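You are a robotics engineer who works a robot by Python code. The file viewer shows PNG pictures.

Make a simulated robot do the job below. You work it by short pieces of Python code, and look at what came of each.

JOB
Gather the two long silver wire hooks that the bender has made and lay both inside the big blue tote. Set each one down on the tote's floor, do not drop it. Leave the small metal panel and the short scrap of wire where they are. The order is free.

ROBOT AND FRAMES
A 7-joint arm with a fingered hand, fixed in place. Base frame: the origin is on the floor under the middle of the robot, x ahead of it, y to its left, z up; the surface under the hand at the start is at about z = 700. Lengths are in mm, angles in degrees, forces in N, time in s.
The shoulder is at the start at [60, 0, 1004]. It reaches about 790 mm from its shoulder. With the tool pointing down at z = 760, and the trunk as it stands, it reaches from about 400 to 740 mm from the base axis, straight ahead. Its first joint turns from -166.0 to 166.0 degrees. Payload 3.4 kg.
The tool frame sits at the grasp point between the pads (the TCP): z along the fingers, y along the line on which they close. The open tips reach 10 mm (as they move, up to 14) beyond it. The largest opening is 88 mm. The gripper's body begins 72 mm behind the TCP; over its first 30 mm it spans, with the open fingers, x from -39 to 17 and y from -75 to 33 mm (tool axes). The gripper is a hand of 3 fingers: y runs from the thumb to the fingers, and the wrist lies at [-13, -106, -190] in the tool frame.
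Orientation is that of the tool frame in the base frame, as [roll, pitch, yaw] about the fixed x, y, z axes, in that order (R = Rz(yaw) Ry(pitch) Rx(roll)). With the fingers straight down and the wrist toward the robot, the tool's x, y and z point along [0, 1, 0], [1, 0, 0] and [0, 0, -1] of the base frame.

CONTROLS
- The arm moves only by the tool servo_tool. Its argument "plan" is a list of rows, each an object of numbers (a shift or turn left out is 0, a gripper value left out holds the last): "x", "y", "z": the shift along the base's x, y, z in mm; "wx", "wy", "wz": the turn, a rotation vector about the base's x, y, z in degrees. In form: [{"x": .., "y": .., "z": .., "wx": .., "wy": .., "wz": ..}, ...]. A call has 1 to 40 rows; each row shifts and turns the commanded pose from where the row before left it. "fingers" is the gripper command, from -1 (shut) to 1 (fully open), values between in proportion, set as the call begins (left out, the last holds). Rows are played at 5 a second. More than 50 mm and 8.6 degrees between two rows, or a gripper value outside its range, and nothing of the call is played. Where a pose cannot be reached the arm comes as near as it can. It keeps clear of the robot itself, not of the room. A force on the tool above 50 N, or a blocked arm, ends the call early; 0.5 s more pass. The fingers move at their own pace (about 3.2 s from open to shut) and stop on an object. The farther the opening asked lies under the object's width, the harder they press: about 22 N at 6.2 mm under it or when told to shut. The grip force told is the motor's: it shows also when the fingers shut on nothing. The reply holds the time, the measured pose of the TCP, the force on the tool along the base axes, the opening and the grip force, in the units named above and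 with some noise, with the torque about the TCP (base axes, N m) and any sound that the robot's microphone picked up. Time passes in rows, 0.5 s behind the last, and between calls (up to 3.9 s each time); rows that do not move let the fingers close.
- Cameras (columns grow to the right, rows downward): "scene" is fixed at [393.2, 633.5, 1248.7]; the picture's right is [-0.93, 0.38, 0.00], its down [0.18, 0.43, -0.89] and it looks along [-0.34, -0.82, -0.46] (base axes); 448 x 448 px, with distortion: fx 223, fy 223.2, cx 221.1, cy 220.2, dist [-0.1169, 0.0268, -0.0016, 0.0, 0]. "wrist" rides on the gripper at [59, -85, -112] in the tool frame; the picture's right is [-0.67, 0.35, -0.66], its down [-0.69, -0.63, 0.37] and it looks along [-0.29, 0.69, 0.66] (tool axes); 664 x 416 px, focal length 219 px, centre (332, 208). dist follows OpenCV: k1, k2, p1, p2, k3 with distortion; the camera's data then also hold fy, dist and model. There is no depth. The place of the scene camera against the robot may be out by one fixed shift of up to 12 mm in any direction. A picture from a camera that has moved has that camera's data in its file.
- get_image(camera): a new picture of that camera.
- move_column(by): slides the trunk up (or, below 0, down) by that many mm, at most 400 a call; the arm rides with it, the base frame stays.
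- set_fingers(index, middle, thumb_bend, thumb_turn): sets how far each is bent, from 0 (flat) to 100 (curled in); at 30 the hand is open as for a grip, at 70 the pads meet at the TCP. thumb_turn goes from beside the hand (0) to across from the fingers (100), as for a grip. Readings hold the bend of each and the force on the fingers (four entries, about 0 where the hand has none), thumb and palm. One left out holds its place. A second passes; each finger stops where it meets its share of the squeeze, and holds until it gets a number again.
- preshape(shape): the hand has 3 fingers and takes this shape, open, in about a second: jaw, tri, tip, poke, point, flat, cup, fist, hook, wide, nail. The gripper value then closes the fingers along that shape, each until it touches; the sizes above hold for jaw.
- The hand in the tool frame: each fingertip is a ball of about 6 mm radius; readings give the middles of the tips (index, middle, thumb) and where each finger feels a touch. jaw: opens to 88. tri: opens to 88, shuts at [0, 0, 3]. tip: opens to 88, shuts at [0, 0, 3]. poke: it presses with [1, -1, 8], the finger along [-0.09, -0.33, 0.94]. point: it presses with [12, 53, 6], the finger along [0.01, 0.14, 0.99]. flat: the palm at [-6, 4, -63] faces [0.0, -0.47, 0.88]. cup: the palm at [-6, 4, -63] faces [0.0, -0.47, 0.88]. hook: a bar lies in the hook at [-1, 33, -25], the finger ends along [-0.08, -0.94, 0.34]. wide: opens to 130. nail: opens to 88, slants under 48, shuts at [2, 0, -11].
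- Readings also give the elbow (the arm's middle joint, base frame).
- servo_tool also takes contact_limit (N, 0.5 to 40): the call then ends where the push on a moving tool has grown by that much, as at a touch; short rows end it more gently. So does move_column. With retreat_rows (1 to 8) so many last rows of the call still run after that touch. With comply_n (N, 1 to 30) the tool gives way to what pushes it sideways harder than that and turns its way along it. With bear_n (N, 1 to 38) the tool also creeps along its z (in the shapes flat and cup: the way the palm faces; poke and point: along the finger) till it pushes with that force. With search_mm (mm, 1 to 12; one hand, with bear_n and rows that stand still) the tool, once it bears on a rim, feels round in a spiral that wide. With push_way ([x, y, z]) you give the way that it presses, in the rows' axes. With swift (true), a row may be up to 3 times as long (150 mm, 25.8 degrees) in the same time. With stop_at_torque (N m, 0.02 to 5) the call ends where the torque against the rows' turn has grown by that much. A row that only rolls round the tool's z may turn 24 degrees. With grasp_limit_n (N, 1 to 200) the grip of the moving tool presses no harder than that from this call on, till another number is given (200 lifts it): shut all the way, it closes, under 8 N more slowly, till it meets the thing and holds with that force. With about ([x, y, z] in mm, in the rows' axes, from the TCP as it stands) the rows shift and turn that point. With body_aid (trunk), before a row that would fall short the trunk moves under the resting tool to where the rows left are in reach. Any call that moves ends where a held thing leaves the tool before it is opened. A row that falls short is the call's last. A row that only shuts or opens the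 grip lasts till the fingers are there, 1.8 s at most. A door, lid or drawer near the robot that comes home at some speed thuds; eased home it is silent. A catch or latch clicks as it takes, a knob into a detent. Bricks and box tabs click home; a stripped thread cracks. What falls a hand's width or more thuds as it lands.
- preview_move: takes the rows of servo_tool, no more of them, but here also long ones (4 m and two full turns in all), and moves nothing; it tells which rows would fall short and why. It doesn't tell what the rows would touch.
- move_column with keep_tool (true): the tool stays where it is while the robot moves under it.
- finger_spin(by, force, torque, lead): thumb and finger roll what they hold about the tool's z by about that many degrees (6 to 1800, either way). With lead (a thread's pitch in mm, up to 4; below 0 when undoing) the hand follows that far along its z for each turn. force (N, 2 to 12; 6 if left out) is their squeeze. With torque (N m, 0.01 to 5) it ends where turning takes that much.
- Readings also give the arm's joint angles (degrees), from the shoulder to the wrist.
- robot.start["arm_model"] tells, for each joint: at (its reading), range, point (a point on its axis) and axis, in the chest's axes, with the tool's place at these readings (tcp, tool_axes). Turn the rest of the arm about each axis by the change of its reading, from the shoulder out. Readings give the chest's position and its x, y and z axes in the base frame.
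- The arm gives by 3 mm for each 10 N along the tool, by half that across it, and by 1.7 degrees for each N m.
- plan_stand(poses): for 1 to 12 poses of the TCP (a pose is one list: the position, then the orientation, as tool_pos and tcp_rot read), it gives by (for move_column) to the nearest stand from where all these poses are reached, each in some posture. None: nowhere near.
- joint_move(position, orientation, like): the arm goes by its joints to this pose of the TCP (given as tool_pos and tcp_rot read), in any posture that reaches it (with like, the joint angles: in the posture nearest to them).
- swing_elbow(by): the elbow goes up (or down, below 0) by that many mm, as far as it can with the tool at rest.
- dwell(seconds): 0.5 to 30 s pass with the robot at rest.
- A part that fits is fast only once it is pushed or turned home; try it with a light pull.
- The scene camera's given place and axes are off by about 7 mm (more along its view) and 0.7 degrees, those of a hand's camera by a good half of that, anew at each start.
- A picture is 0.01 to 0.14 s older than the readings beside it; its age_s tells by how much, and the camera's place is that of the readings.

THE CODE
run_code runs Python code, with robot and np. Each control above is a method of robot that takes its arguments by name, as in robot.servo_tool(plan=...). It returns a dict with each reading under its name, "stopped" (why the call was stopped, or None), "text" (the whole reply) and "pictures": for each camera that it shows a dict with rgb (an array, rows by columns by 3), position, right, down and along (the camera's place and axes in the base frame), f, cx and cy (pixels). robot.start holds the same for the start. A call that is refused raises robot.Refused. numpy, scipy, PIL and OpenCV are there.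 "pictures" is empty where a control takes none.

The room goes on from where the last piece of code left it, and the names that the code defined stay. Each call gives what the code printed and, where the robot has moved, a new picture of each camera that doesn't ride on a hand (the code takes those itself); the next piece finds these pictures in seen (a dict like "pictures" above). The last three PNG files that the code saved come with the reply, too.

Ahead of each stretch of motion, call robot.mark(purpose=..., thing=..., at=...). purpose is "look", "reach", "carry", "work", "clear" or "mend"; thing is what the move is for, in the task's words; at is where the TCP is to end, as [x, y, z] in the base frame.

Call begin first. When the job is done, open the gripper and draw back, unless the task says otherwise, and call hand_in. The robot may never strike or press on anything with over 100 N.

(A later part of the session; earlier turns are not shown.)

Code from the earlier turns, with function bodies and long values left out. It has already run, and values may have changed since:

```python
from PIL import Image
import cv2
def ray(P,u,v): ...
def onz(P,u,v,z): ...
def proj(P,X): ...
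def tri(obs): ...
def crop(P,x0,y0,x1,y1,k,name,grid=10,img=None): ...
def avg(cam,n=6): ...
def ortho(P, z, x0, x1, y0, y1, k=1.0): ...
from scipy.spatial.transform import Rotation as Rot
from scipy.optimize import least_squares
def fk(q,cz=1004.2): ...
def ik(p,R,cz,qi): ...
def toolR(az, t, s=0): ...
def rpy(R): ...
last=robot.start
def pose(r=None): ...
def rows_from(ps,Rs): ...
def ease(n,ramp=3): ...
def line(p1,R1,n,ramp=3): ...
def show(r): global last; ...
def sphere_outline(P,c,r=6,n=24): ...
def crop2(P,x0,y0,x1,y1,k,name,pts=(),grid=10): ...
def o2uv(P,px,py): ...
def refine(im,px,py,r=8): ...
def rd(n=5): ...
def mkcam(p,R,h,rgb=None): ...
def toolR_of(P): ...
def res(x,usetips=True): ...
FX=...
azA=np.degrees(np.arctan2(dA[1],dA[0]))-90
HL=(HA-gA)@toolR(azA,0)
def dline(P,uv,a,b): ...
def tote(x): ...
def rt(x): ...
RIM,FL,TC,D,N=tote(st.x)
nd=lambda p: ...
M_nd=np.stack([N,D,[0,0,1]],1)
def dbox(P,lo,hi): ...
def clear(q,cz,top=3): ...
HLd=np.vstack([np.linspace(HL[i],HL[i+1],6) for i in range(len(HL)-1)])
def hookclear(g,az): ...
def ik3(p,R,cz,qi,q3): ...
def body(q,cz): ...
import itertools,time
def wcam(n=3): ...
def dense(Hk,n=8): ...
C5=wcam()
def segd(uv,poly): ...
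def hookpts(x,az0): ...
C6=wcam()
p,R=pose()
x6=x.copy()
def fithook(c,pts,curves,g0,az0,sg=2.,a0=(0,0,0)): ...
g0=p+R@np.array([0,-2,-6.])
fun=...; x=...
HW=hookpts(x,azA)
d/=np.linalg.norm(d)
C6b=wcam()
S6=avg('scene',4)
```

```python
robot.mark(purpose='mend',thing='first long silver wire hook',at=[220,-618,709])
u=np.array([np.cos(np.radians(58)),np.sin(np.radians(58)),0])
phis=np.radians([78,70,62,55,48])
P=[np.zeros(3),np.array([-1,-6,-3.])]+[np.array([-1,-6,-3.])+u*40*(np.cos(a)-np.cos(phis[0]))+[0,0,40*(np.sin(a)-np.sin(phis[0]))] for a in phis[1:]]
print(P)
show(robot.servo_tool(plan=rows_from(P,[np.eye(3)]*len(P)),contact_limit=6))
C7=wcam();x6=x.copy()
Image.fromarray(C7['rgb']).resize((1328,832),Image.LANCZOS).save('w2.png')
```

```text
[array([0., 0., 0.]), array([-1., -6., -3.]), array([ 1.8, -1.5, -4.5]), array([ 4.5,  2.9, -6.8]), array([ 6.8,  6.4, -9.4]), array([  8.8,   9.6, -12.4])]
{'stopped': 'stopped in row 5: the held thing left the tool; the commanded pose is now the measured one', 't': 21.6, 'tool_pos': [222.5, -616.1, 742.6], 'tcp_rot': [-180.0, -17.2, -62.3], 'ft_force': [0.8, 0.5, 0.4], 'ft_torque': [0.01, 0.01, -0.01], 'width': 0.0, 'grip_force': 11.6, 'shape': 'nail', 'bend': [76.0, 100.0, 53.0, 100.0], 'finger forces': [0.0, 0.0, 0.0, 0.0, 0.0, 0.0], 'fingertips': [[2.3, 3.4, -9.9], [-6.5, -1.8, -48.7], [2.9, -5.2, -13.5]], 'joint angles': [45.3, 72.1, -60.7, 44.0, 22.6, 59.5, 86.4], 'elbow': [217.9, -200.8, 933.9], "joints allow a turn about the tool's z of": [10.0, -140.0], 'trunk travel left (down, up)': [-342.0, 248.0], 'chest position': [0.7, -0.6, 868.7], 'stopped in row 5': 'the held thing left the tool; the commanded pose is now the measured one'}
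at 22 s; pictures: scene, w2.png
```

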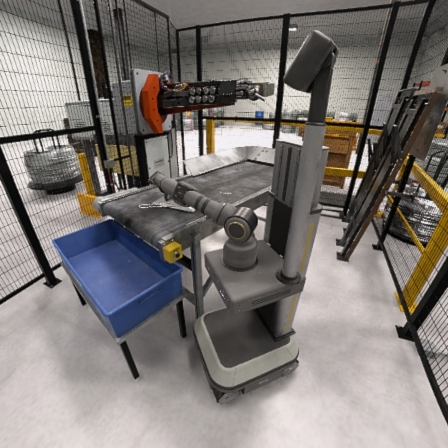

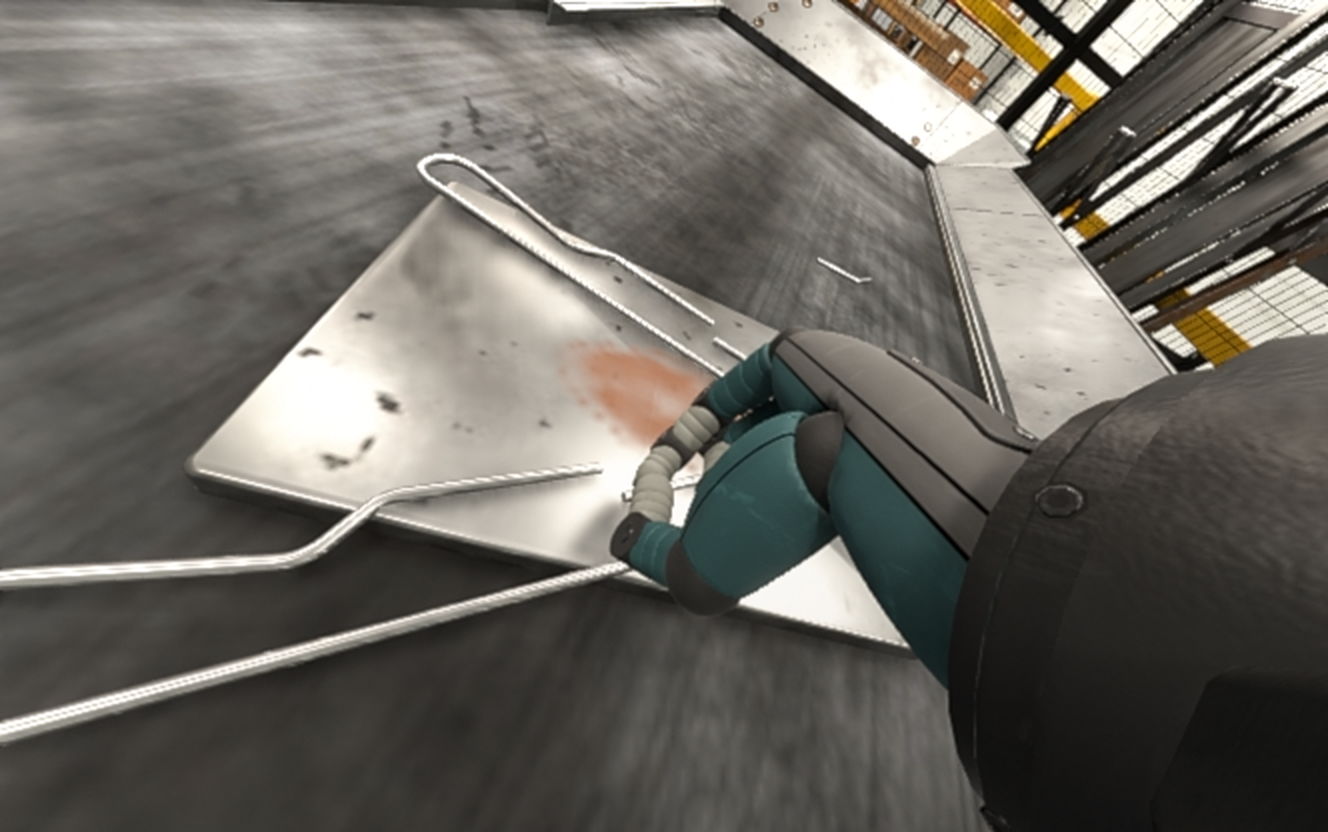

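```python
print(last['text'][:300]); r7=last
x,fun=fithook(C7,{17:(300,234),16:(193,248),15:(147,280),0:(312,248)},{(8,9):[(5,364),(100,340),(200,313),(305,285)],(13,15):[(5,289),(80,284)],(0,3):[(343,240.5)]},np.array([225,-605,717.]),azA,15,(-50,0,0))
print(x,fun);HW=hookpts(x,azA);print(HW);x7=x.copy()
# hook B from the earlier views
def fitflat(obs,x0):
    def f(x):
        Hh=hookpts(x,azA);o=[x[4]/.5,x[5]/1.,(x[2]-717.3)/.5]
        for i,pt in obs['pts'].items(): o+=list(Hh[i,:2]-pt)
        for (i,j),l in obs['cur'].items(): o+=[segd(np.array(pt),Hh[i:j+1,:2]) for pt in l]
        return np.array(o)
    s=least_squares(f,x0);return s.x,s.fun
o3=lambda px,py:np.array([330-py/3,-440-px/3])
xB,fb=fitflat({'pts':{0:o3(720,706),17:o3(760,731),16:o3(956,625),15:o3(992,557)},'cur':{(8,9):[o3(600,681),o3(850,548),o3(1120,405),o3(300,838)],(10,14):[o3(1180,384),o3(1224,425),o3(1225,460)]}},np.array([120,-675,717,0,0,0.]))
print(xB,fb);HB=hookpts(xB,azA)
crop2(C7,0,0,664,416,2,'w2.png',np.vstack([proj(C7,dense(HW,15)),proj(C7,dense(HB,15)),proj(C7,[FX[k] for k in 'abcdefgh'])]),50)
im=ortho(C7,717,0,420,-880,-440,2.5)
for Hh,col in ((HW,(255,0,0)),(HB,(0,255,0))):
    for P_ in dense(Hh,8): cv2.circle(im,(int((-440-P_[1])*2.5),int((420-P_[0])*2.5)),2,col,-1)
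Image.fromarray(im).save('w.png')
S7=avg('scene',4);crop2(S7,125,170,225,230,12,'s.png',(),10)
```

```text
t: 21.6
tool_pos: [222.5, -616.1, 742.6]
tcp_rot: [-180.0, -17.2, -62.3]
ft_force: [0.8, 0.5, 0.4]
ft_torque: [0.01, 0.01, -0.01]
width: 0.0
grip_force: 11.6
shape: nail
bend: [76.0, 100.0, 53.0, 100.0]
finger forces: [0.0, 0.0, 0.0, 0.0, 0.0, 0.0]
fingertips: [[2.3, 3.4, -9.9], [-6.5, -1.8, -48.7],
[ 226.4 -600.   714.5  -44.7    0.3   -7.9] [ 0.1  0.3 -0.2  0.5 -0.4 -1.1  0.3  0.4 -0.5  0.4  0.3  0.9 -0.6 -0.5
 -0.8 -0.1  0.1 -1.3]
[[ 211.  -622.4  718.1]
 [ 153.6 -606.5  718.1]
 [ 137.3 -594.5  717.1]
 [  52.6 -577.4  718. ]
 [  46.3 -574.3  717.8]
 [  42.3 -566.5  716.9]
 [  44.  -557.   715.5]
 [  50.1 -550.   714.4]
 [  58.9 -548.   713.8]
 [ 389.2 -652.7  715.6]
 [ 395.  -656.3  715.8]
 [ 398.5 -664.5  716.8]
 [ 395.7 -675.7  718.4]
 [ 388.8 -683.8  719.8]
 [ 378.7 -685.3  720.3]
 [ 309.5 -652.5  718.5]
 [ 285.3 -659.5  720.3]
 [ 213.5 -637.6  720.1]]
[ 122.4 -674.9  717.3    0.1   -0.    -0. ] [-0.  -0.   0.   0.7 -0.   0.   0.7  0.3 -0.1 -0.1 -0.1  0.1  0.7  1.1
  0.2 -0.5  0.1  0.7]
at 22 s; pictures: w2.png, w.png, s.png
```

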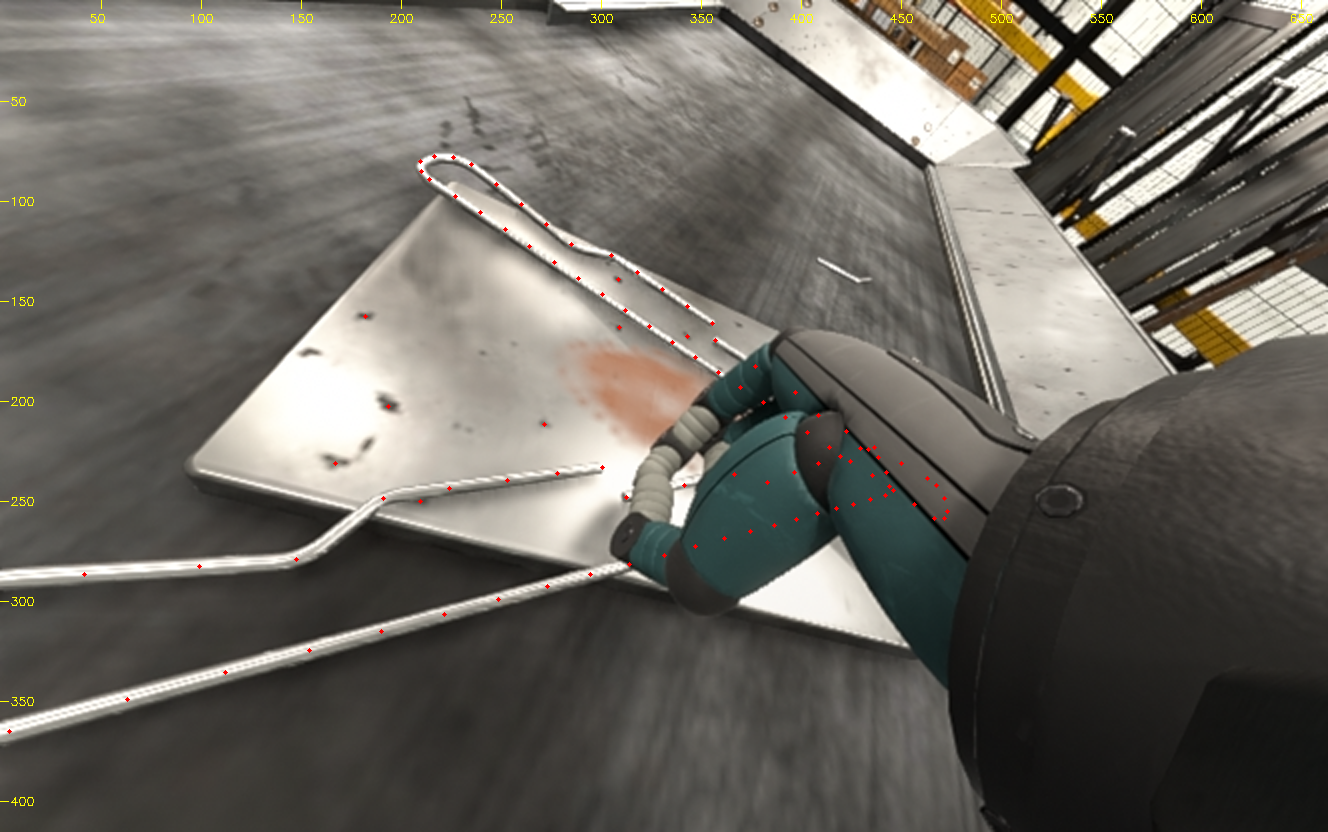

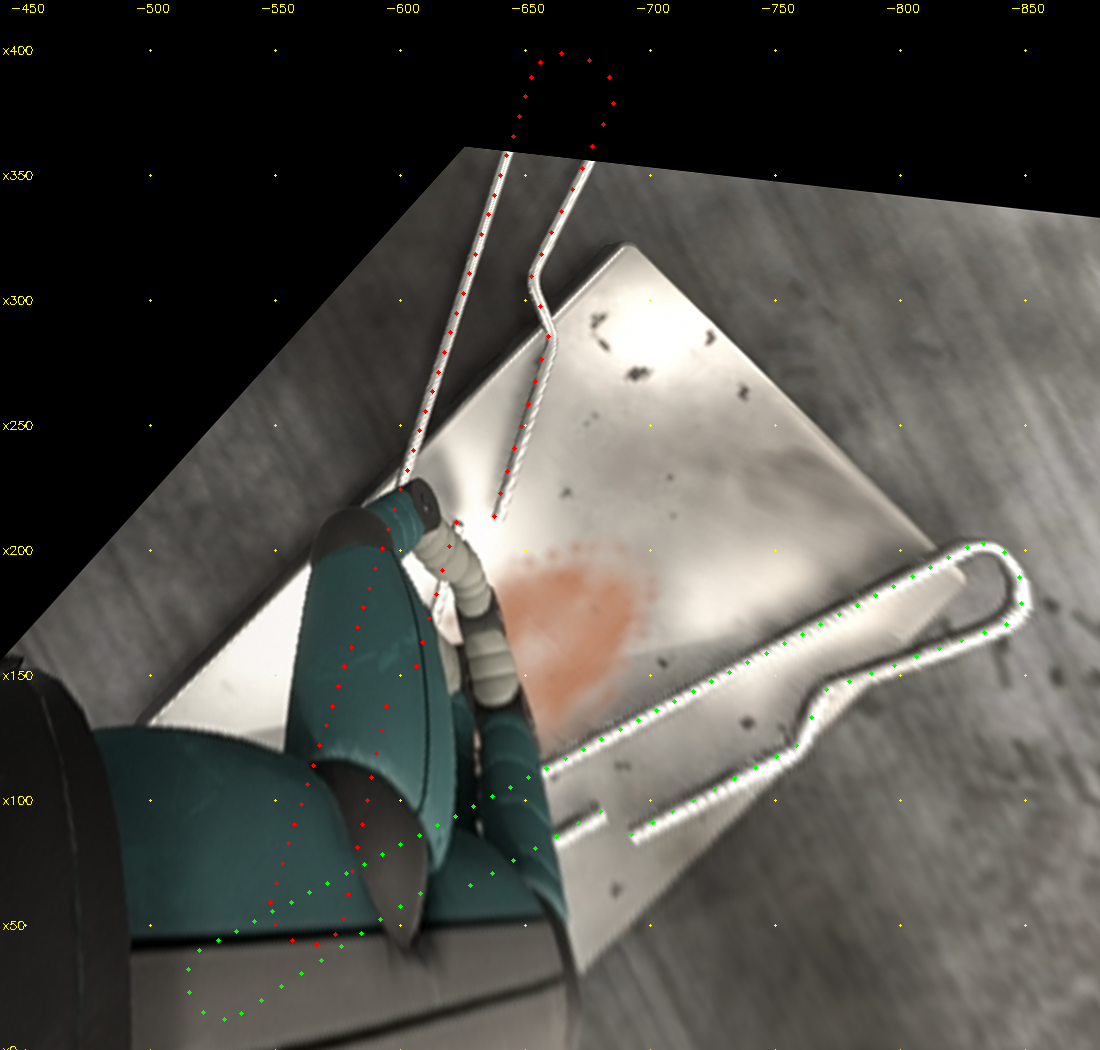

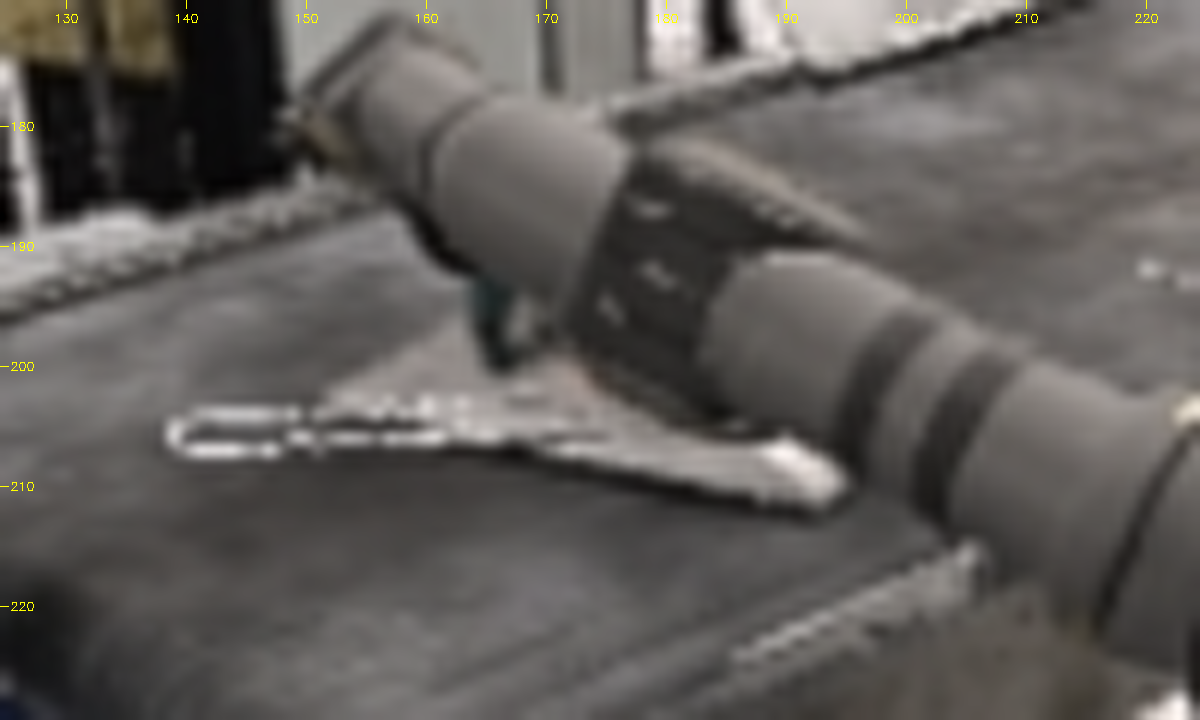

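```python
def fithook2(c,pts,curves,x0,sig):
    def f(x):
        U=proj(c,hookpts(x,azA));o=list((x-x0)/sig)
        for i,uv in pts.items(): o+=list((U[i]-uv)/1.5)
        for (i,j),l in curves.items(): o+=[segd(np.array(uv,float),U[i:j+1]) for uv in l]
        return np.array(o)
    s=least_squares(f,x0);return s.x,s.fun
x7,fun=fithook2(C7,{17:(300,234),16:(193,248),15:(147,280),0:(312,248)},{(8,9):[(5,364),(100,340),(200,313),(305,285)],(13,15):[(5,289),(80,284)],(0,3):[(343,240.5)]},np.array([226,-600,717.3,-45,-1.3,-1.]),np.array([20,20,.3,20,.5,1.]))
print(x7,fun);print(HL[[0,1,16,17]])
def hookwall(g,az):
    P=(g+(HLd-[3,20,0])@toolR(az,0).T)@M_nd;return round(P[:,0].min()-135),round(494-P[:,0].max()),round(P[:,1].min()-323)
out=[]
for t,az,n_,d_,cz in itertools.product((0,8,18),(-135,-120,-105,-90),(280,310,340),(470,500,530,560),(869,810,750)):
    g=N*n_+D*d_+[0,0,392];hc=hookwall(g,az-7)
    if min(hc)<18: continue
    R=toolR(az,t,0);p=g-R@np.array([2,0,-7.5]);w=p+R@np.array([-13,-106,-190.])
    if np.linalg.norm(w-[60,0,cz])>567: continue
    o=[]
    for q3 in (-25,-60):
        q,e=ik3(p,R,cz,np.array([25,90,q3,50,-30,50,120.]),q3);o.append((round(q[3]),clear(q,cz,1)[0]))
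    out.append((t,min(o[0][1][0],o[1][1][0]),az,n_,d_,cz,hc,o))
for t in (0,8,18):
    for o in sorted([o for o in out if o[0]==t],reverse=True)[:14]: print(o)
```

```text
[ 226.7 -599.6  717.4  -44.3   -0.9   -2.1] [ 0.   0.   0.3  0.   0.8 -1.1  0.2  0.1 -0.9  1.2  0.8 -0.3  0.5  0.4
 -0.1 -1.3 -1.  -1.  -1.1 -0.6 -1.4]
[[ -8.   26.3   0. ]
 [-67.5  28.5   0. ]
 [ 74.1  39.4   0. ]
 [ -1.   40.2   0. ]]
(0, 38, -105, 310, 530, 750, (47, 56, 58), [(48, (38, 'estop', 'elbow')), (48, (43, 'near', 'fore'))])
(0, 36, -105, 310, 500, 810, (47, 56, 28), [(48, (50, 'near', 'fore')), (48, (36, 'near', 'fore'))])
(0, 32, -105, 310, 500, 750, (47, 56, 28), [(61, (49, 'near', 'fore')), (61, (32, 'near', 'fore'))])
(0, 29, -105, 340, 500, 750, (77, 26, 28), [(51, (29, 'right', 'cam')), (51, (29, 'right', 'cam'))])
(0, 19, -120, 280, 530, 750, (55, 121, 34), [(42, (19, 'estop', 'elbow')), (42, (46, 'estop', 'elbow'))])
(8, 41, -105, 310, 530, 810, (47, 56, 58), [(47, (47, 'estop', 'elbow')), (47, (41, 'near', 'fore'))])
(8, 40, -120, 280, 530, 750, (55, 121, 34), [(57, (42, 'estop', 'elbow')), (57, (40, 'near', 'fore'))])
(8, 38, -120, 310, 530, 750, (85, 91, 34), [(46, (38, 'estop', 'elbow')), (46, (39, 'near', 'fore'))])
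(8, 35, -105, 310, 530, 750, (47, 56, 58), [(61, (55, 'estop', 'elbow')), (61, (35, 'near', 'fore'))])
(8, 34, -105, 340, 530, 750, (77, 26, 58), [(51, (41, 'right', 'cam')), (51, (34, 'near', 'fore'))])
(8, 31, -120, 280, 530, 810, (55, 121, 34), [(41, (31, 'estop', 'elbow')), (41, (46, 'near', 'fore'))])
(8, 29, -105, 310, 500, 869, (47, 56, 28), [(41, (36, 'near', 'fore')), (41, (29, 'near', 'fore'))])
(8, 25, -105, 340, 500, 810, (77, 26, 28), [(50, (35, 'near', 'fore')), (50, (25, 'near', 'fore'))])
(8, 25, -105, 310, 560, 750, (47, 56, 88), [(48, (25, 'estop', 'elbow')), (48, (46, 'near', 'fore'))])
(8, 25, -105, 310, 500, 810, (47, 56, 28), [(60, (36, 'near', 'fore')), (60, (25, 'near', 'fore'))])
(8, 22, -105, 310, 500, 750, (47, 56, 28), [(71, (36, 'near', 'fore')), (71, (22, 'near', 'fore'))])
(8, 21, -105, 340, 500, 750, (77, 26, 28), [(63, (34, 'near', 'fore')), (63, (21, 'near', 'fore'))])
(8, 17, -105, 340, 560, 750, (77, 26, 88), [(33, (17, 'estop', 'elbow')), (33, (40, 'estop', 'elbow'))])
(8, 15, -135, 280, 530, 750, (99, 162, 20), [(37, (15, 'estop', 'elbow')), (37, (41, 'estop', 'elbow'))])
(18, 33, -120, 280, 560, 750, (55, 121, 64), [(58, (33, 'estop', 'elbow')), (58, (35, 'near', 'fore'))])
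(18, 32, -105, 310, 560, 810, (47, 56, 88), [(48, (32, 'estop', 'elbow')), (48, (37, 'near', 'fore'))])
(18, 31, -105, 310, 560, 750, (47, 56, 88), [(62, (40, 'estop', 'elbow')), (62, (31, 'near', 'fore'))])
(18, 31, -120, 310, 560, 750, (85, 91, 64), [(48, (31, 'estop', 'elbow')), (48, (35, 'near', 'fore'))])
(18, 30, -105, 340, 560, 750, (77, 26, 88), [(53, (40, 'estop', 'elbow')), (53, (30, 'near', 'fore'))])
(18, 28, -120, 280, 530, 869, (55, 121, 34), [(34, (28, 'estop', 'elbow')), (34, (32, 'near', 'fore'))])
(18, 28, -135, 310, 530, 750, (129, 132, 20), [(43, (40, 'estop', 'elbow')), (43, (28, 'near', 'fore'))])
(18, 28, -135, 280, 530, 810, (99, 162, 20), [(37, (28, 'estop', 'elbow')), (37, (35, 'near', 'fore'))])
(18, 28, -135, 280, 530, 750, (99, 162, 20), [(55, (44, 'estop', 'elbow')), (55, (28, 'near', 'fore'))])
(18, 27, -105, 310, 530, 869, (47, 56, 58), [(41, (39, 'near', 'fore')), (41, (27, 'near', 'fore'))])
(18, 27, -120, 310, 530, 810, (85, 91, 34), [(46, (42, 'near', 'fore')), (46, (27, 'near', 'fore'))])
(18, 27, -120, 280, 530, 810, (55, 121, 34), [(56, (45, 'near', 'fore')), (56, (27, 'near', 'fore'))])
(18, 23, -120, 340, 530, 750, (115, 61, 34), [(51, (38, 'near', 'fore')), (51, (23, 'near', 'fore'))])
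(18, 23, -120, 310, 530, 750, (85, 91, 34), [(61, (41, 'near', 'fore')), (61, (23, 'near', 'fore'))])
at 22 s; pictures: none, as the robot has not moved
```

```python
def hookR(x): return toolR(azA,0)@Rot.from_euler('ZYX',x[3:6],degrees=True).as_matrix()
def grasp(x,t,ob=7):
    g=x[:3]+hookR(x)@np.array([3.2,20.1,0]);R=toolR(azA-x[3]+ob,t);return g,R,g-R@np.array([2,-0.3,-7.5])
g,RA2,pA2=grasp(x7,8);print(g,pA2)
robot.mark(purpose='mend',thing='first long silver wire hook',at=[float(v) for v in pA2])
plan=line([pA2[0],pA2[1],722],RA2,10,2)
pv=robot.preview_move(plan=plan)['text'];print(pv)
if 'every row is in reach' in pv:
    show(robot.servo_tool(plan=plan,fingers=0.16))
C8=wcam()
p,R=pose();tp=[p+R@np.array(t) for t in last['fingertips']];print([hookR(x7).T@(t-x7[:3]) for t in tp],clear(np.array(last['joint angles']),last['chest position'][2]))
crop2(C8,240,170,400,330,6,'w.png',np.vstack([proj(C8,dense(hookpts(x7,azA))),proj(C8,[[t[0],t[1],714.4] for t in (tp[0],tp[2])])]))
crop2(C8,0,0,664,416,2,'w2.png',proj(C8,dense(hookpts(x7,azA),15)),50)
```

```text
[ 223.6 -619.7  718.1] [ 222.6 -619.9  710.4]
every row is in reach
fingertips at the last pose, as now bent (base frame): [[223.0, -623.0, 732.0], [209.0, -615.0, 769.0], [223.0, -615.0, 736.0]]
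{'stopped': None, 't': 24.2, 'tool_pos': [221.4, -619.3, 721.5], 'tcp_rot': [180.0, -7.9, -10.6], 'ft_force': [0.2, 0.1, -0.8], 'ft_torque': [-0.04, 0.04, -0.01], 'width': 50.4, 'grip_force': 0.1, 'shape': 'nail', 'bend': [52.0, 93.0, 38.0, 100.0], 'finger forces': [0.1, 0.1, 0.0, 0.1, 0.0, 0.0], 'fingertips': [[0.1, 31.0, -8.0], [-7.7, -4.0, -40.0], [-0.5, -32.1, -9.3]], 'joint angles': [57.4, 57.0, -32.2, 60.0, 24.3, 32.2, 19.2], 'elbow': [170.6, -208.5, 986.6], "joints allow a turn about the tool's z of": [30.0, -70.0], 'trunk travel left (down, up)': [-342.0, 248.0], 'chest position': [0.5, -0.6, 868.7]}
[array([  3.8,  51.6, -10.2]), array([-13.2,  19.6, -41.8]), array([ -5. , -10.8, -13.6])] [(37, 'conv', 'hand'), (121, 'plate', 'upper'), (159, 'plate2', 'fore')]
at 24 s; pictures: scene, w.png, w2.png
```

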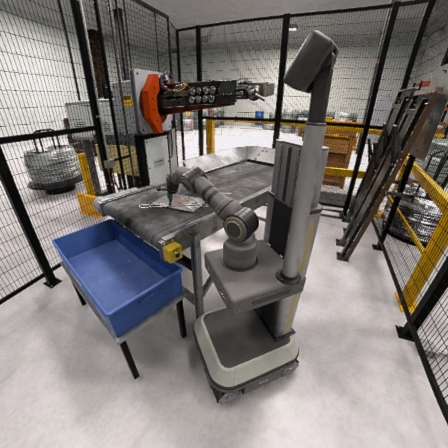

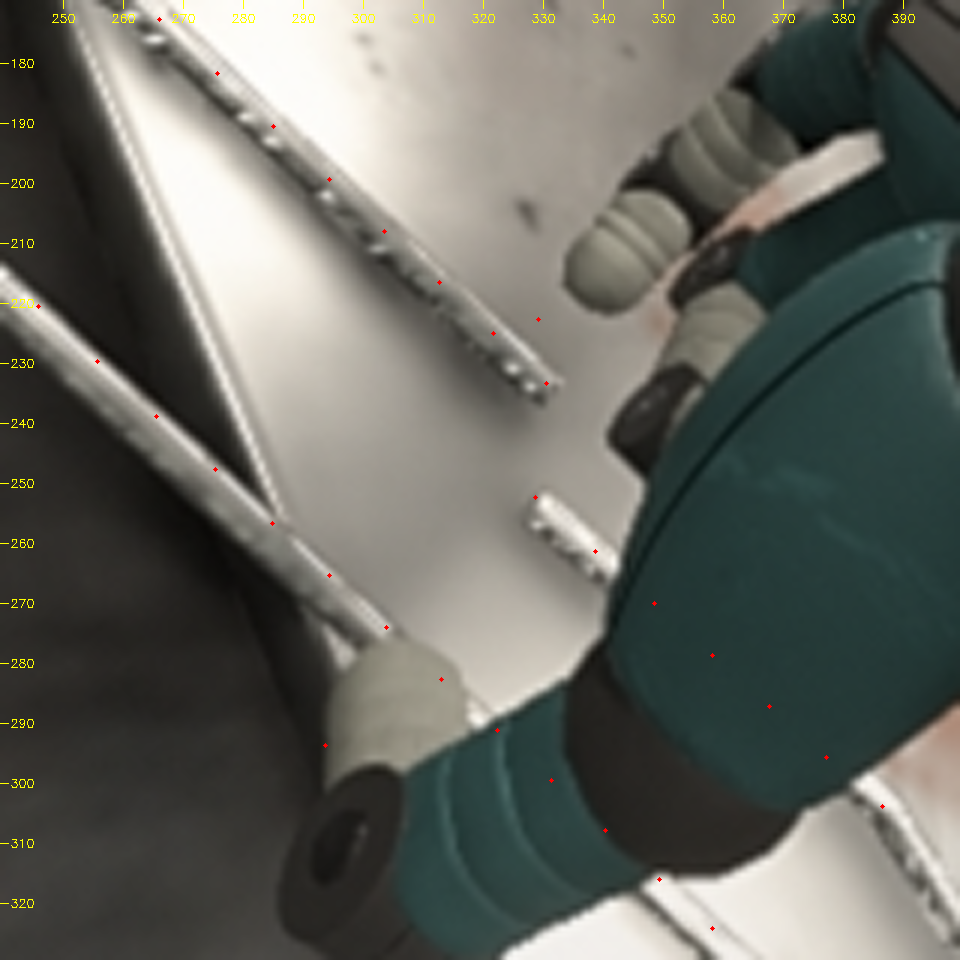

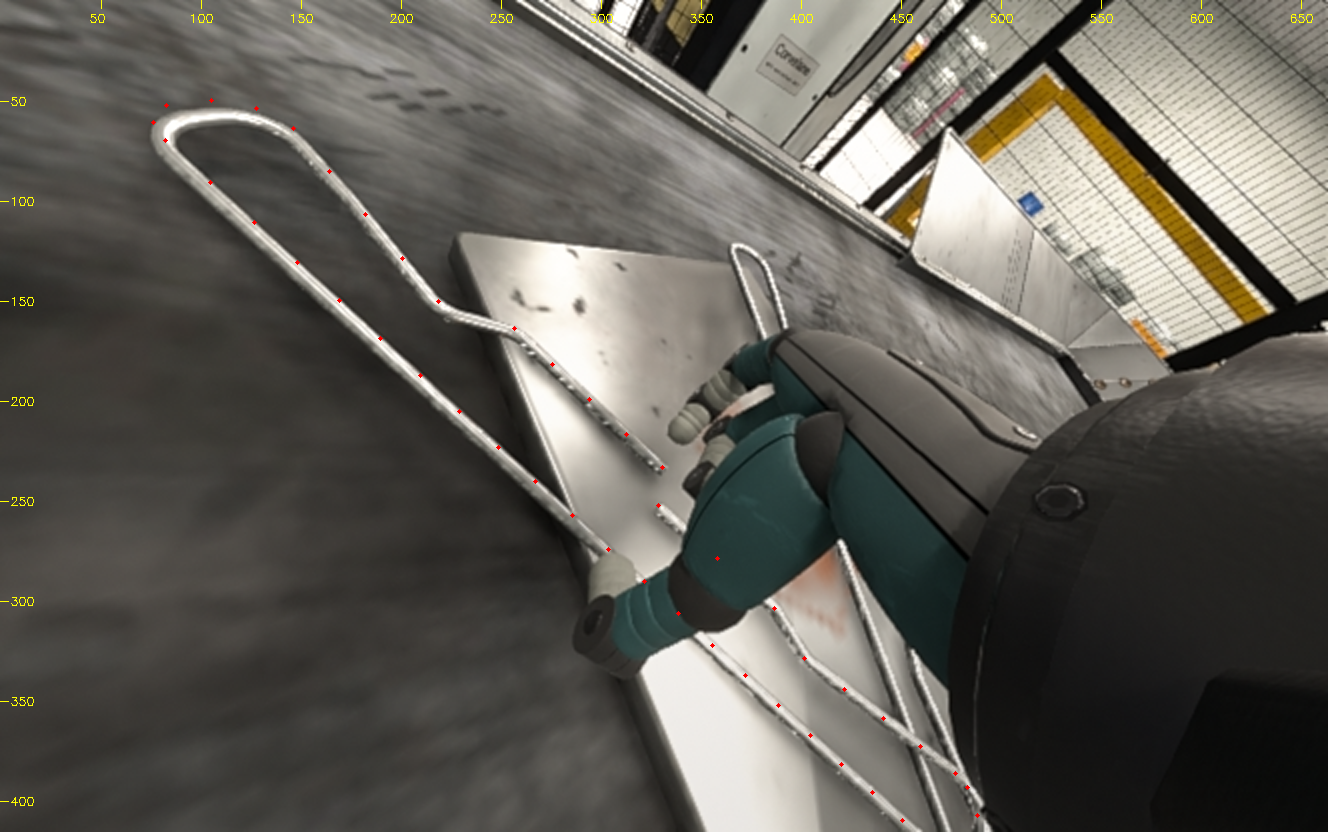

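```python
sh=hookR(x7)[:,0]*3.3
show(robot.servo_tool(plan=[{'x':float(sh[0]),'y':float(sh[1]),'z':-3},{'z':-2}]+[{}]*6,bear_n=2.5,push_way=[0,0,-1]))
p,R=pose();tp=[p+R@np.array(t) for t in last['fingertips']];print([hookR(x7).T@(t-x7[:3]) for t in tp])
if last['ft_force'][2]>1.2 and sum(last['finger forces'])>1 and p[2]<714:
    show(robot.servo_tool(plan=[{}]*5,fingers=-1,grasp_limit_n=5,bear_n=2.5,push_way=[0,0,-1]))
C9=wcam()
p,R=pose();tp=[p+R@np.array(t) for t in last['fingertips']];print([hookR(x7).T@(t-x7[:3]) for t in tp])
crop2(C9,240,170,400,330,6,'w.png',proj(C9,dense(hookpts(x7,azA))))
crop2(C9,0,0,664,416,2,'w2.png',proj(C9,dense(hookpts(x7,azA),15)),50)
```

```text
{'stopped': None, 't': 26.1, 'tool_pos': [224.8, -620.7, 712.2], 'tcp_rot': [179.9, -8.0, -10.6], 'ft_force': [-0.4, 0.3, 2.7], 'mean force': [0.21, 0.07, 0.67], 'ft_torque': [-0.08, 0.02, 0.02], 'width': 50.2, 'grip_force': 0.1, 'shape': 'nail', 'bend': [53.0, 93.0, 38.0, 100.0], 'finger forces': [3.3, 0.0, 0.0, 0.1, 0.0, 0.1], 'fingertips': [[0.1, 31.0, -8.0], [-7.7, -4.0, -40.0], [-0.5, -32.1, -9.3]], 'touch': [[-1.7, 29.0, -3.0], None, None], 'joint angles': [57.4, 58.5, -31.9, 59.5, 24.5, 31.1, 19.6], 'elbow': [172.8, -209.6, 980.0], "joints allow a turn about the tool's z of": [30.0, -70.0], 'trunk travel left (down, up)': [-342.0, 248.0], 'chest position': [0.5, -0.4, 868.8]}
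[array([ 7.6, 51.6, -1. ]), array([ -9.4,  19.5, -32.5]), array([ -1.2, -10.9,  -4.3])]
{'stopped': None, 't': 28.4, 'tool_pos': [226.7, -620.3, 708.9], 'tcp_rot': [179.8, -8.0, -10.7], 'ft_force': [2.2, 2.4, 2.8], 'mean force': [1.44, 2.15, 2.9], 'ft_torque': [-0.03, 0.03, 0.0], 'width': 41.1, 'grip_force': 5.3, 'shape': 'nail', 'bend': [59.0, 100.0, 38.0, 100.0], 'finger forces': [5.4, 0.1, 0.0, 0.1, 6.9, 0.0], 'fingertips': [[-0.3, 25.6, -10.9], [-6.9, -1.8, -48.1], [1.6, -28.6, -10.8]], 'touch': [[0.8, 23.5, -8.8], None, [-0.9, -23.7, -7.2]], 'joint angles': [57.2, 58.4, -31.9, 60.0, 24.5, 30.9, 19.7], 'elbow': [172.8, -209.6, 980.0], "joints allow a turn about the tool's z of": [30.0, -70.0], 'trunk travel left (down, up)': [-342.0, 248.0], 'chest position': [0.6, -0.2, 868.8]}
[array([ 7.7, 45.3, -0.8]), array([ -7.9,  20.8, -37.3]), array([ 2.8, -8.7, -2.7])]
at 28 s; pictures: scene, w.png, w2.png
```

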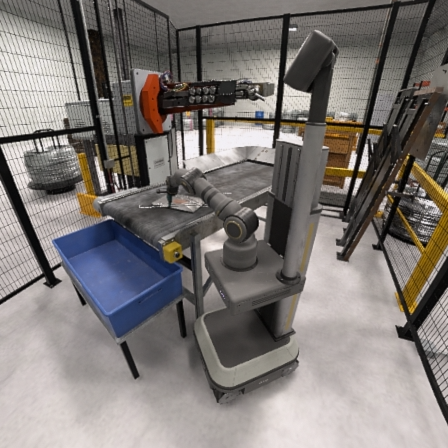

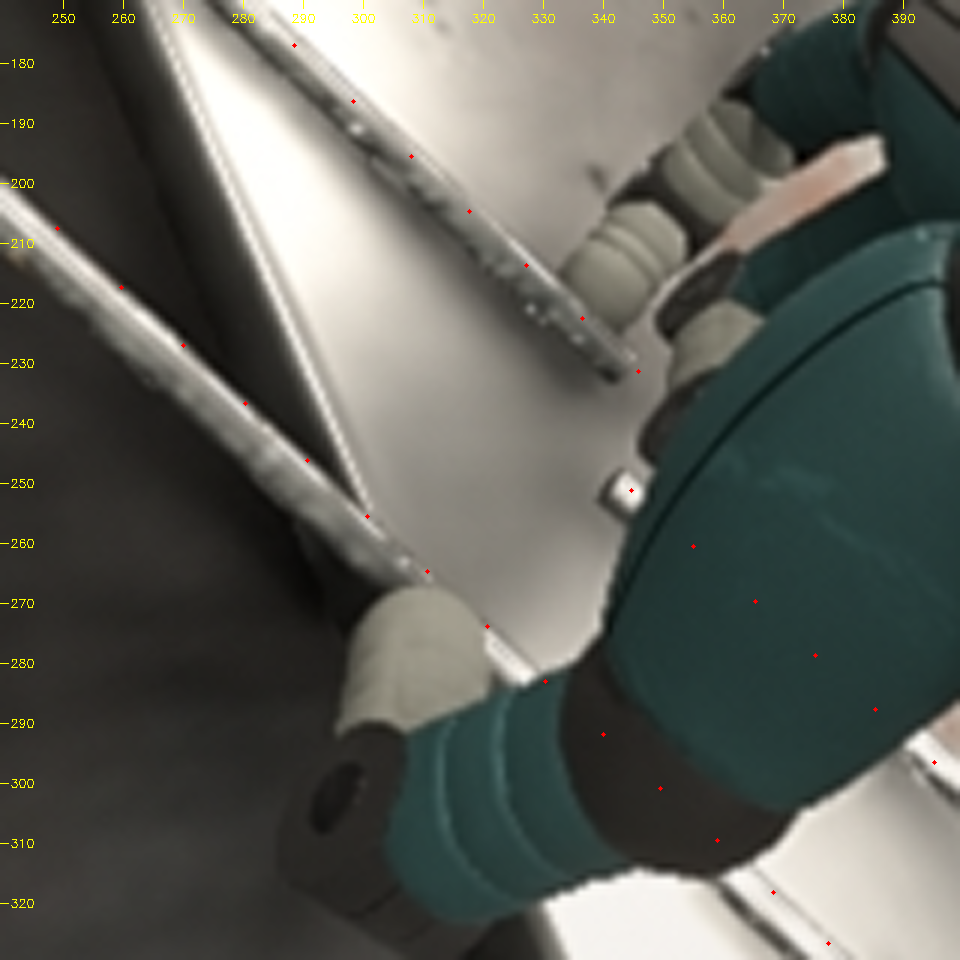

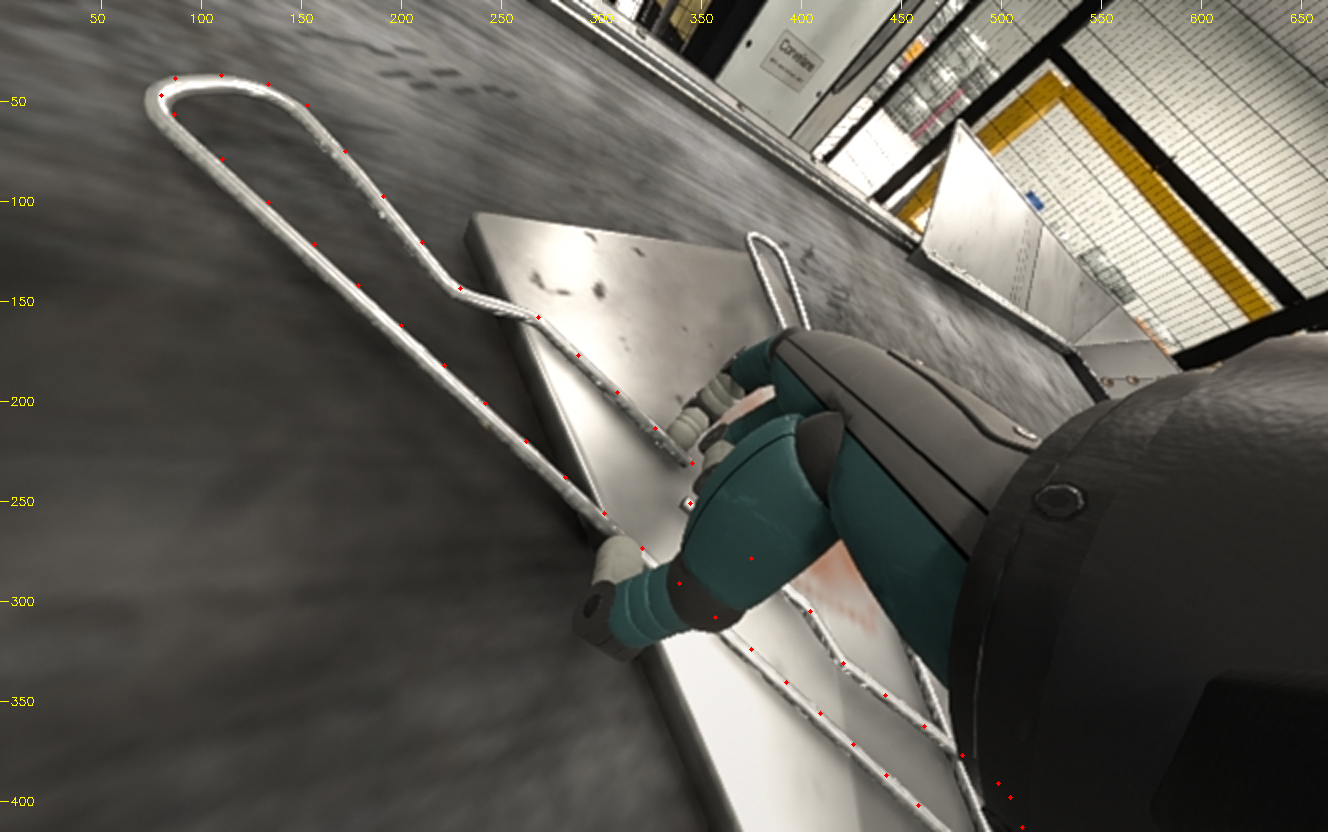

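```python
gPA=N*285+D*545+[0,0,392]
robot.mark(purpose='carry',thing='first long silver wire hook',at=[float(gPA[0]),float(gPA[1]),385.])
rG=last;pg,Rg=pose(rG);HT=(hookpts(x7,azA)-pg)@Rg
show(robot.servo_tool(plan=[{'z':3},{'z':5},{'z':8},{},{},{}],grasp_limit_n=8))
C10=wcam();p,R=pose()
crop2(C10,240,170,400,330,6,'w.png',proj(C10,dense(p+HT@R.T)))
crop2(C10,0,0,664,416,2,'w2.png',proj(C10,dense(p+HT@R.T,15)),50)
```

```text
{'stopped': None, 't': 29.7, 'tool_pos': [225.5, -619.8, 724.6], 'tcp_rot': [-179.9, -7.9, -10.6], 'ft_force': [0.7, -0.9, -1.3], 'mean force': [0.15, 0.52, -1.12], 'ft_torque': [0.02, 0.0, 0.02], 'width': 39.9, 'grip_force': 7.6, 'shape': 'nail', 'bend': [60.0, 100.0, 40.0, 100.0], 'finger forces': [7.7, 0.2, 0.0, 0.0, 8.2, 0.0], 'fingertips': [[1.4, 26.4, -11.6], [-7.2, -1.5, -49.0], [-0.9, -25.9, -10.9]], 'touch': [[1.7, 22.3, -10.6], None, [-3.6, -21.6, -6.0]], 'joint angles': [57.2, 57.2, -32.3, 59.3, 24.1, 32.8, 19.8], 'elbow': [173.6, -207.8, 985.9], "joints allow a turn about the tool's z of": [30.0, -70.0], 'trunk travel left (down, up)': [-342.0, 248.0], 'chest position': [0.6, -0.7, 868.7]}
at 30 s; pictures: scene, w.png, w2.png
```

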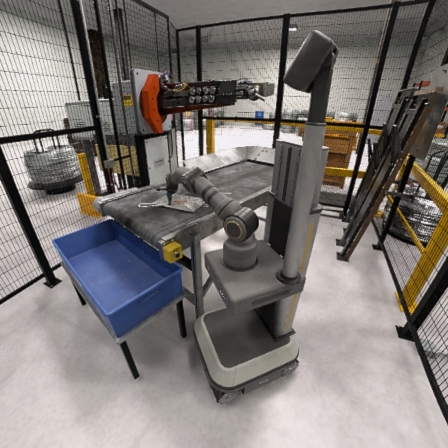

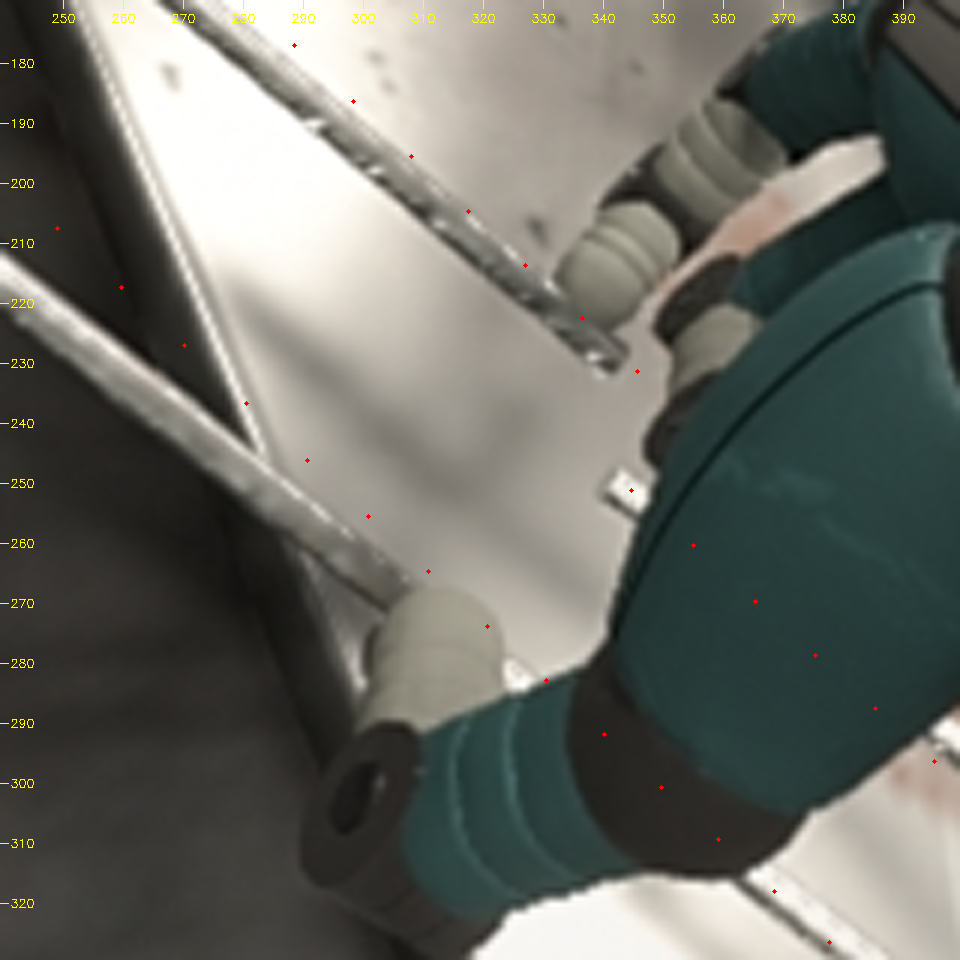

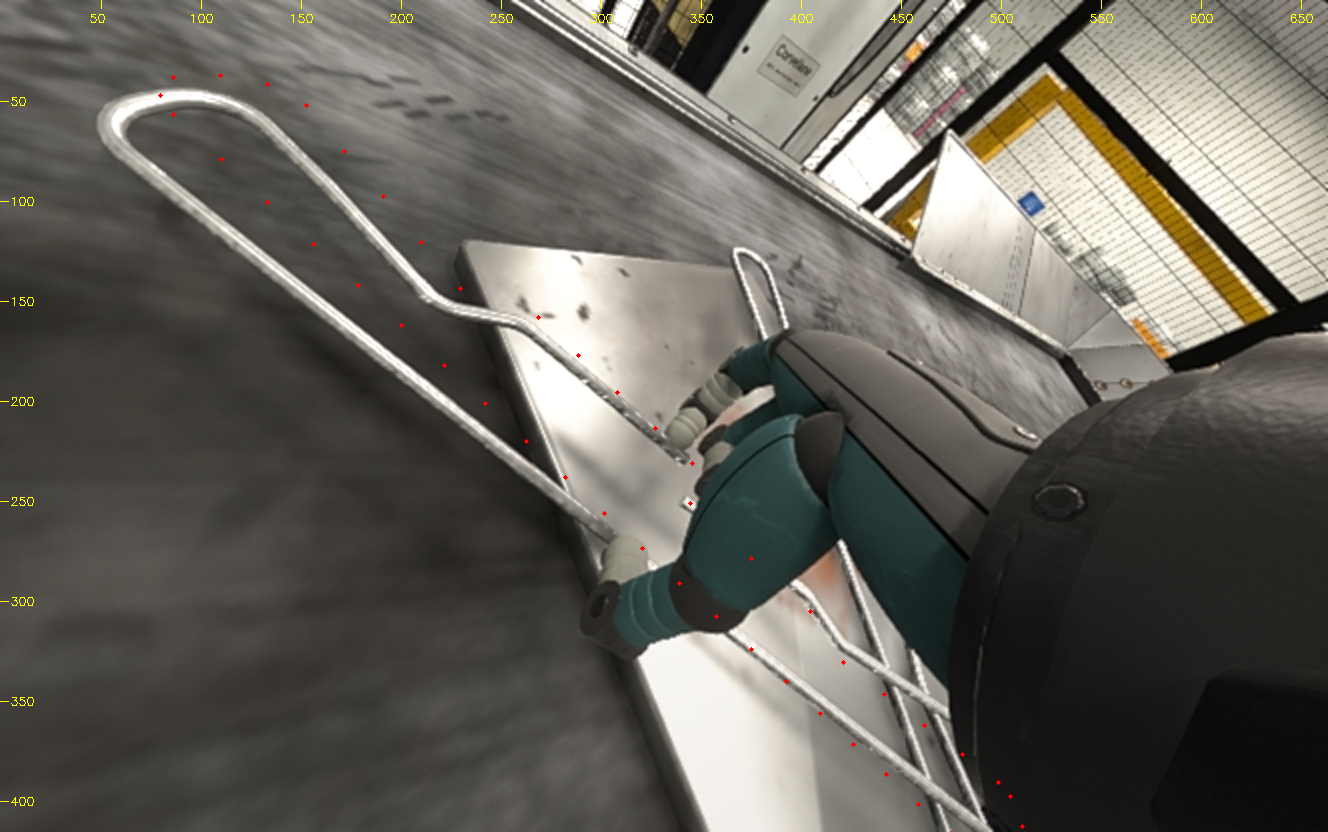

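```python
x0=x7.copy();x0[2]+=16
x10,fun=fithook2(C10,{17:(341.5,229),16:(261,161),15:(218,152),0:(343,250.5),1:(403,298),2:(421,321)},{(8,9):[(75,89),(150,146),(245,217.5),(300,262),(372,318),(450,378)],(10,15):[(55,62),(95,48),(128,59),(170,101)],(2,3):[(465,351)]},x0,np.array([10,10,10,20,20,20.]))
print(x10,fun);HW=hookpts(x10,azA);print(HW[[5,11]]);HT=(HW-p)@R;r10=last
tp=[p+R@np.array(t) for t in last['fingertips']];print([hookR(x10).T@(t-x10[:3]) for t in tp])
crop2(C10,0,0,664,416,2,'w2.png',np.vstack([proj(C10,dense(HW,15)),proj(C10,dense(HB,15)),proj(C10,[FX[k] for k in 'abcdefgh'])]),50)
```

```text
[ 223.8 -599.5  727.5  -49.2   -2.    -8.6] [-0.3  0.  -0.6 -0.2 -0.1 -0.3  1.1  0.5 -0.7  0.5  0.4 -0.2 -0.4 -0.
  0.6 -0.4 -0.6 -0.2 -1.4 -0.4  1.5  0.1  0.1  0.7  0.4 -0.8  0.4 -0.4
  1.5]
[[  37.9 -580.6  737.5]
 [ 400.4 -650.2  722.6]]
[array([ 6.8, 46.7, -2. ]), array([ -9.2,  25. , -41.1]), array([ 2.4, -5.1, -8.8])]
at 30 s; pictures: w2.png
```

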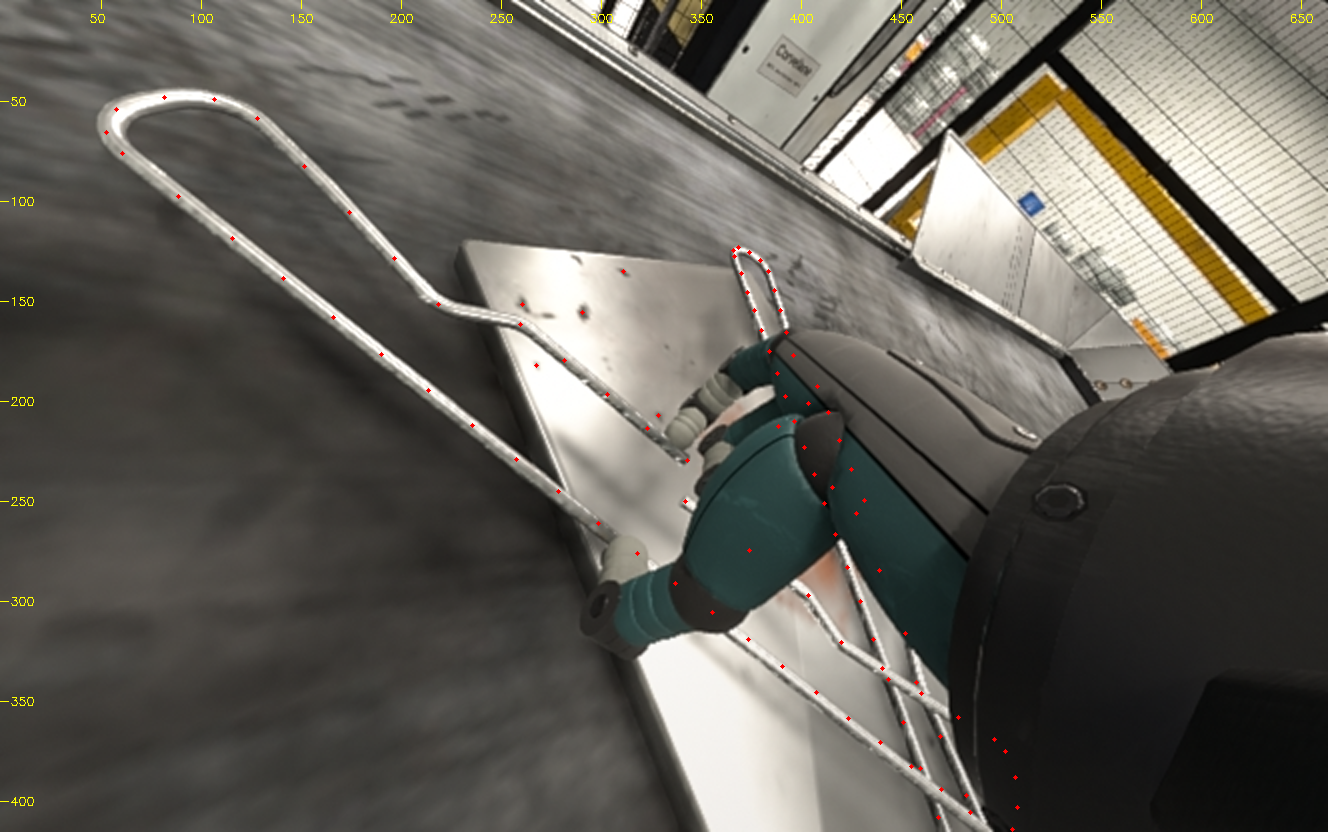

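```python
C10b=wcam(6)
ims=[]
for c in (C9,C10b):
    crop(c,275,240,345,310,10,'t.png',5);ims.append(np.array(Image.open('t.png')))
Image.fromarray(np.hstack(ims)).save('w.png')
ims=[]
for c in (C9,C10b):
    crop(c,300,185,370,255,10,'t.png',5);ims.append(np.array(Image.open('t.png')))
Image.fromarray(np.hstack(ims)).save('w2.png')
print(np.abs(C10b['rgb'].astype(float)-C10['rgb']).max())
```

```text
5.0
at 30 s; pictures: w.png, t.png, w2.png
```

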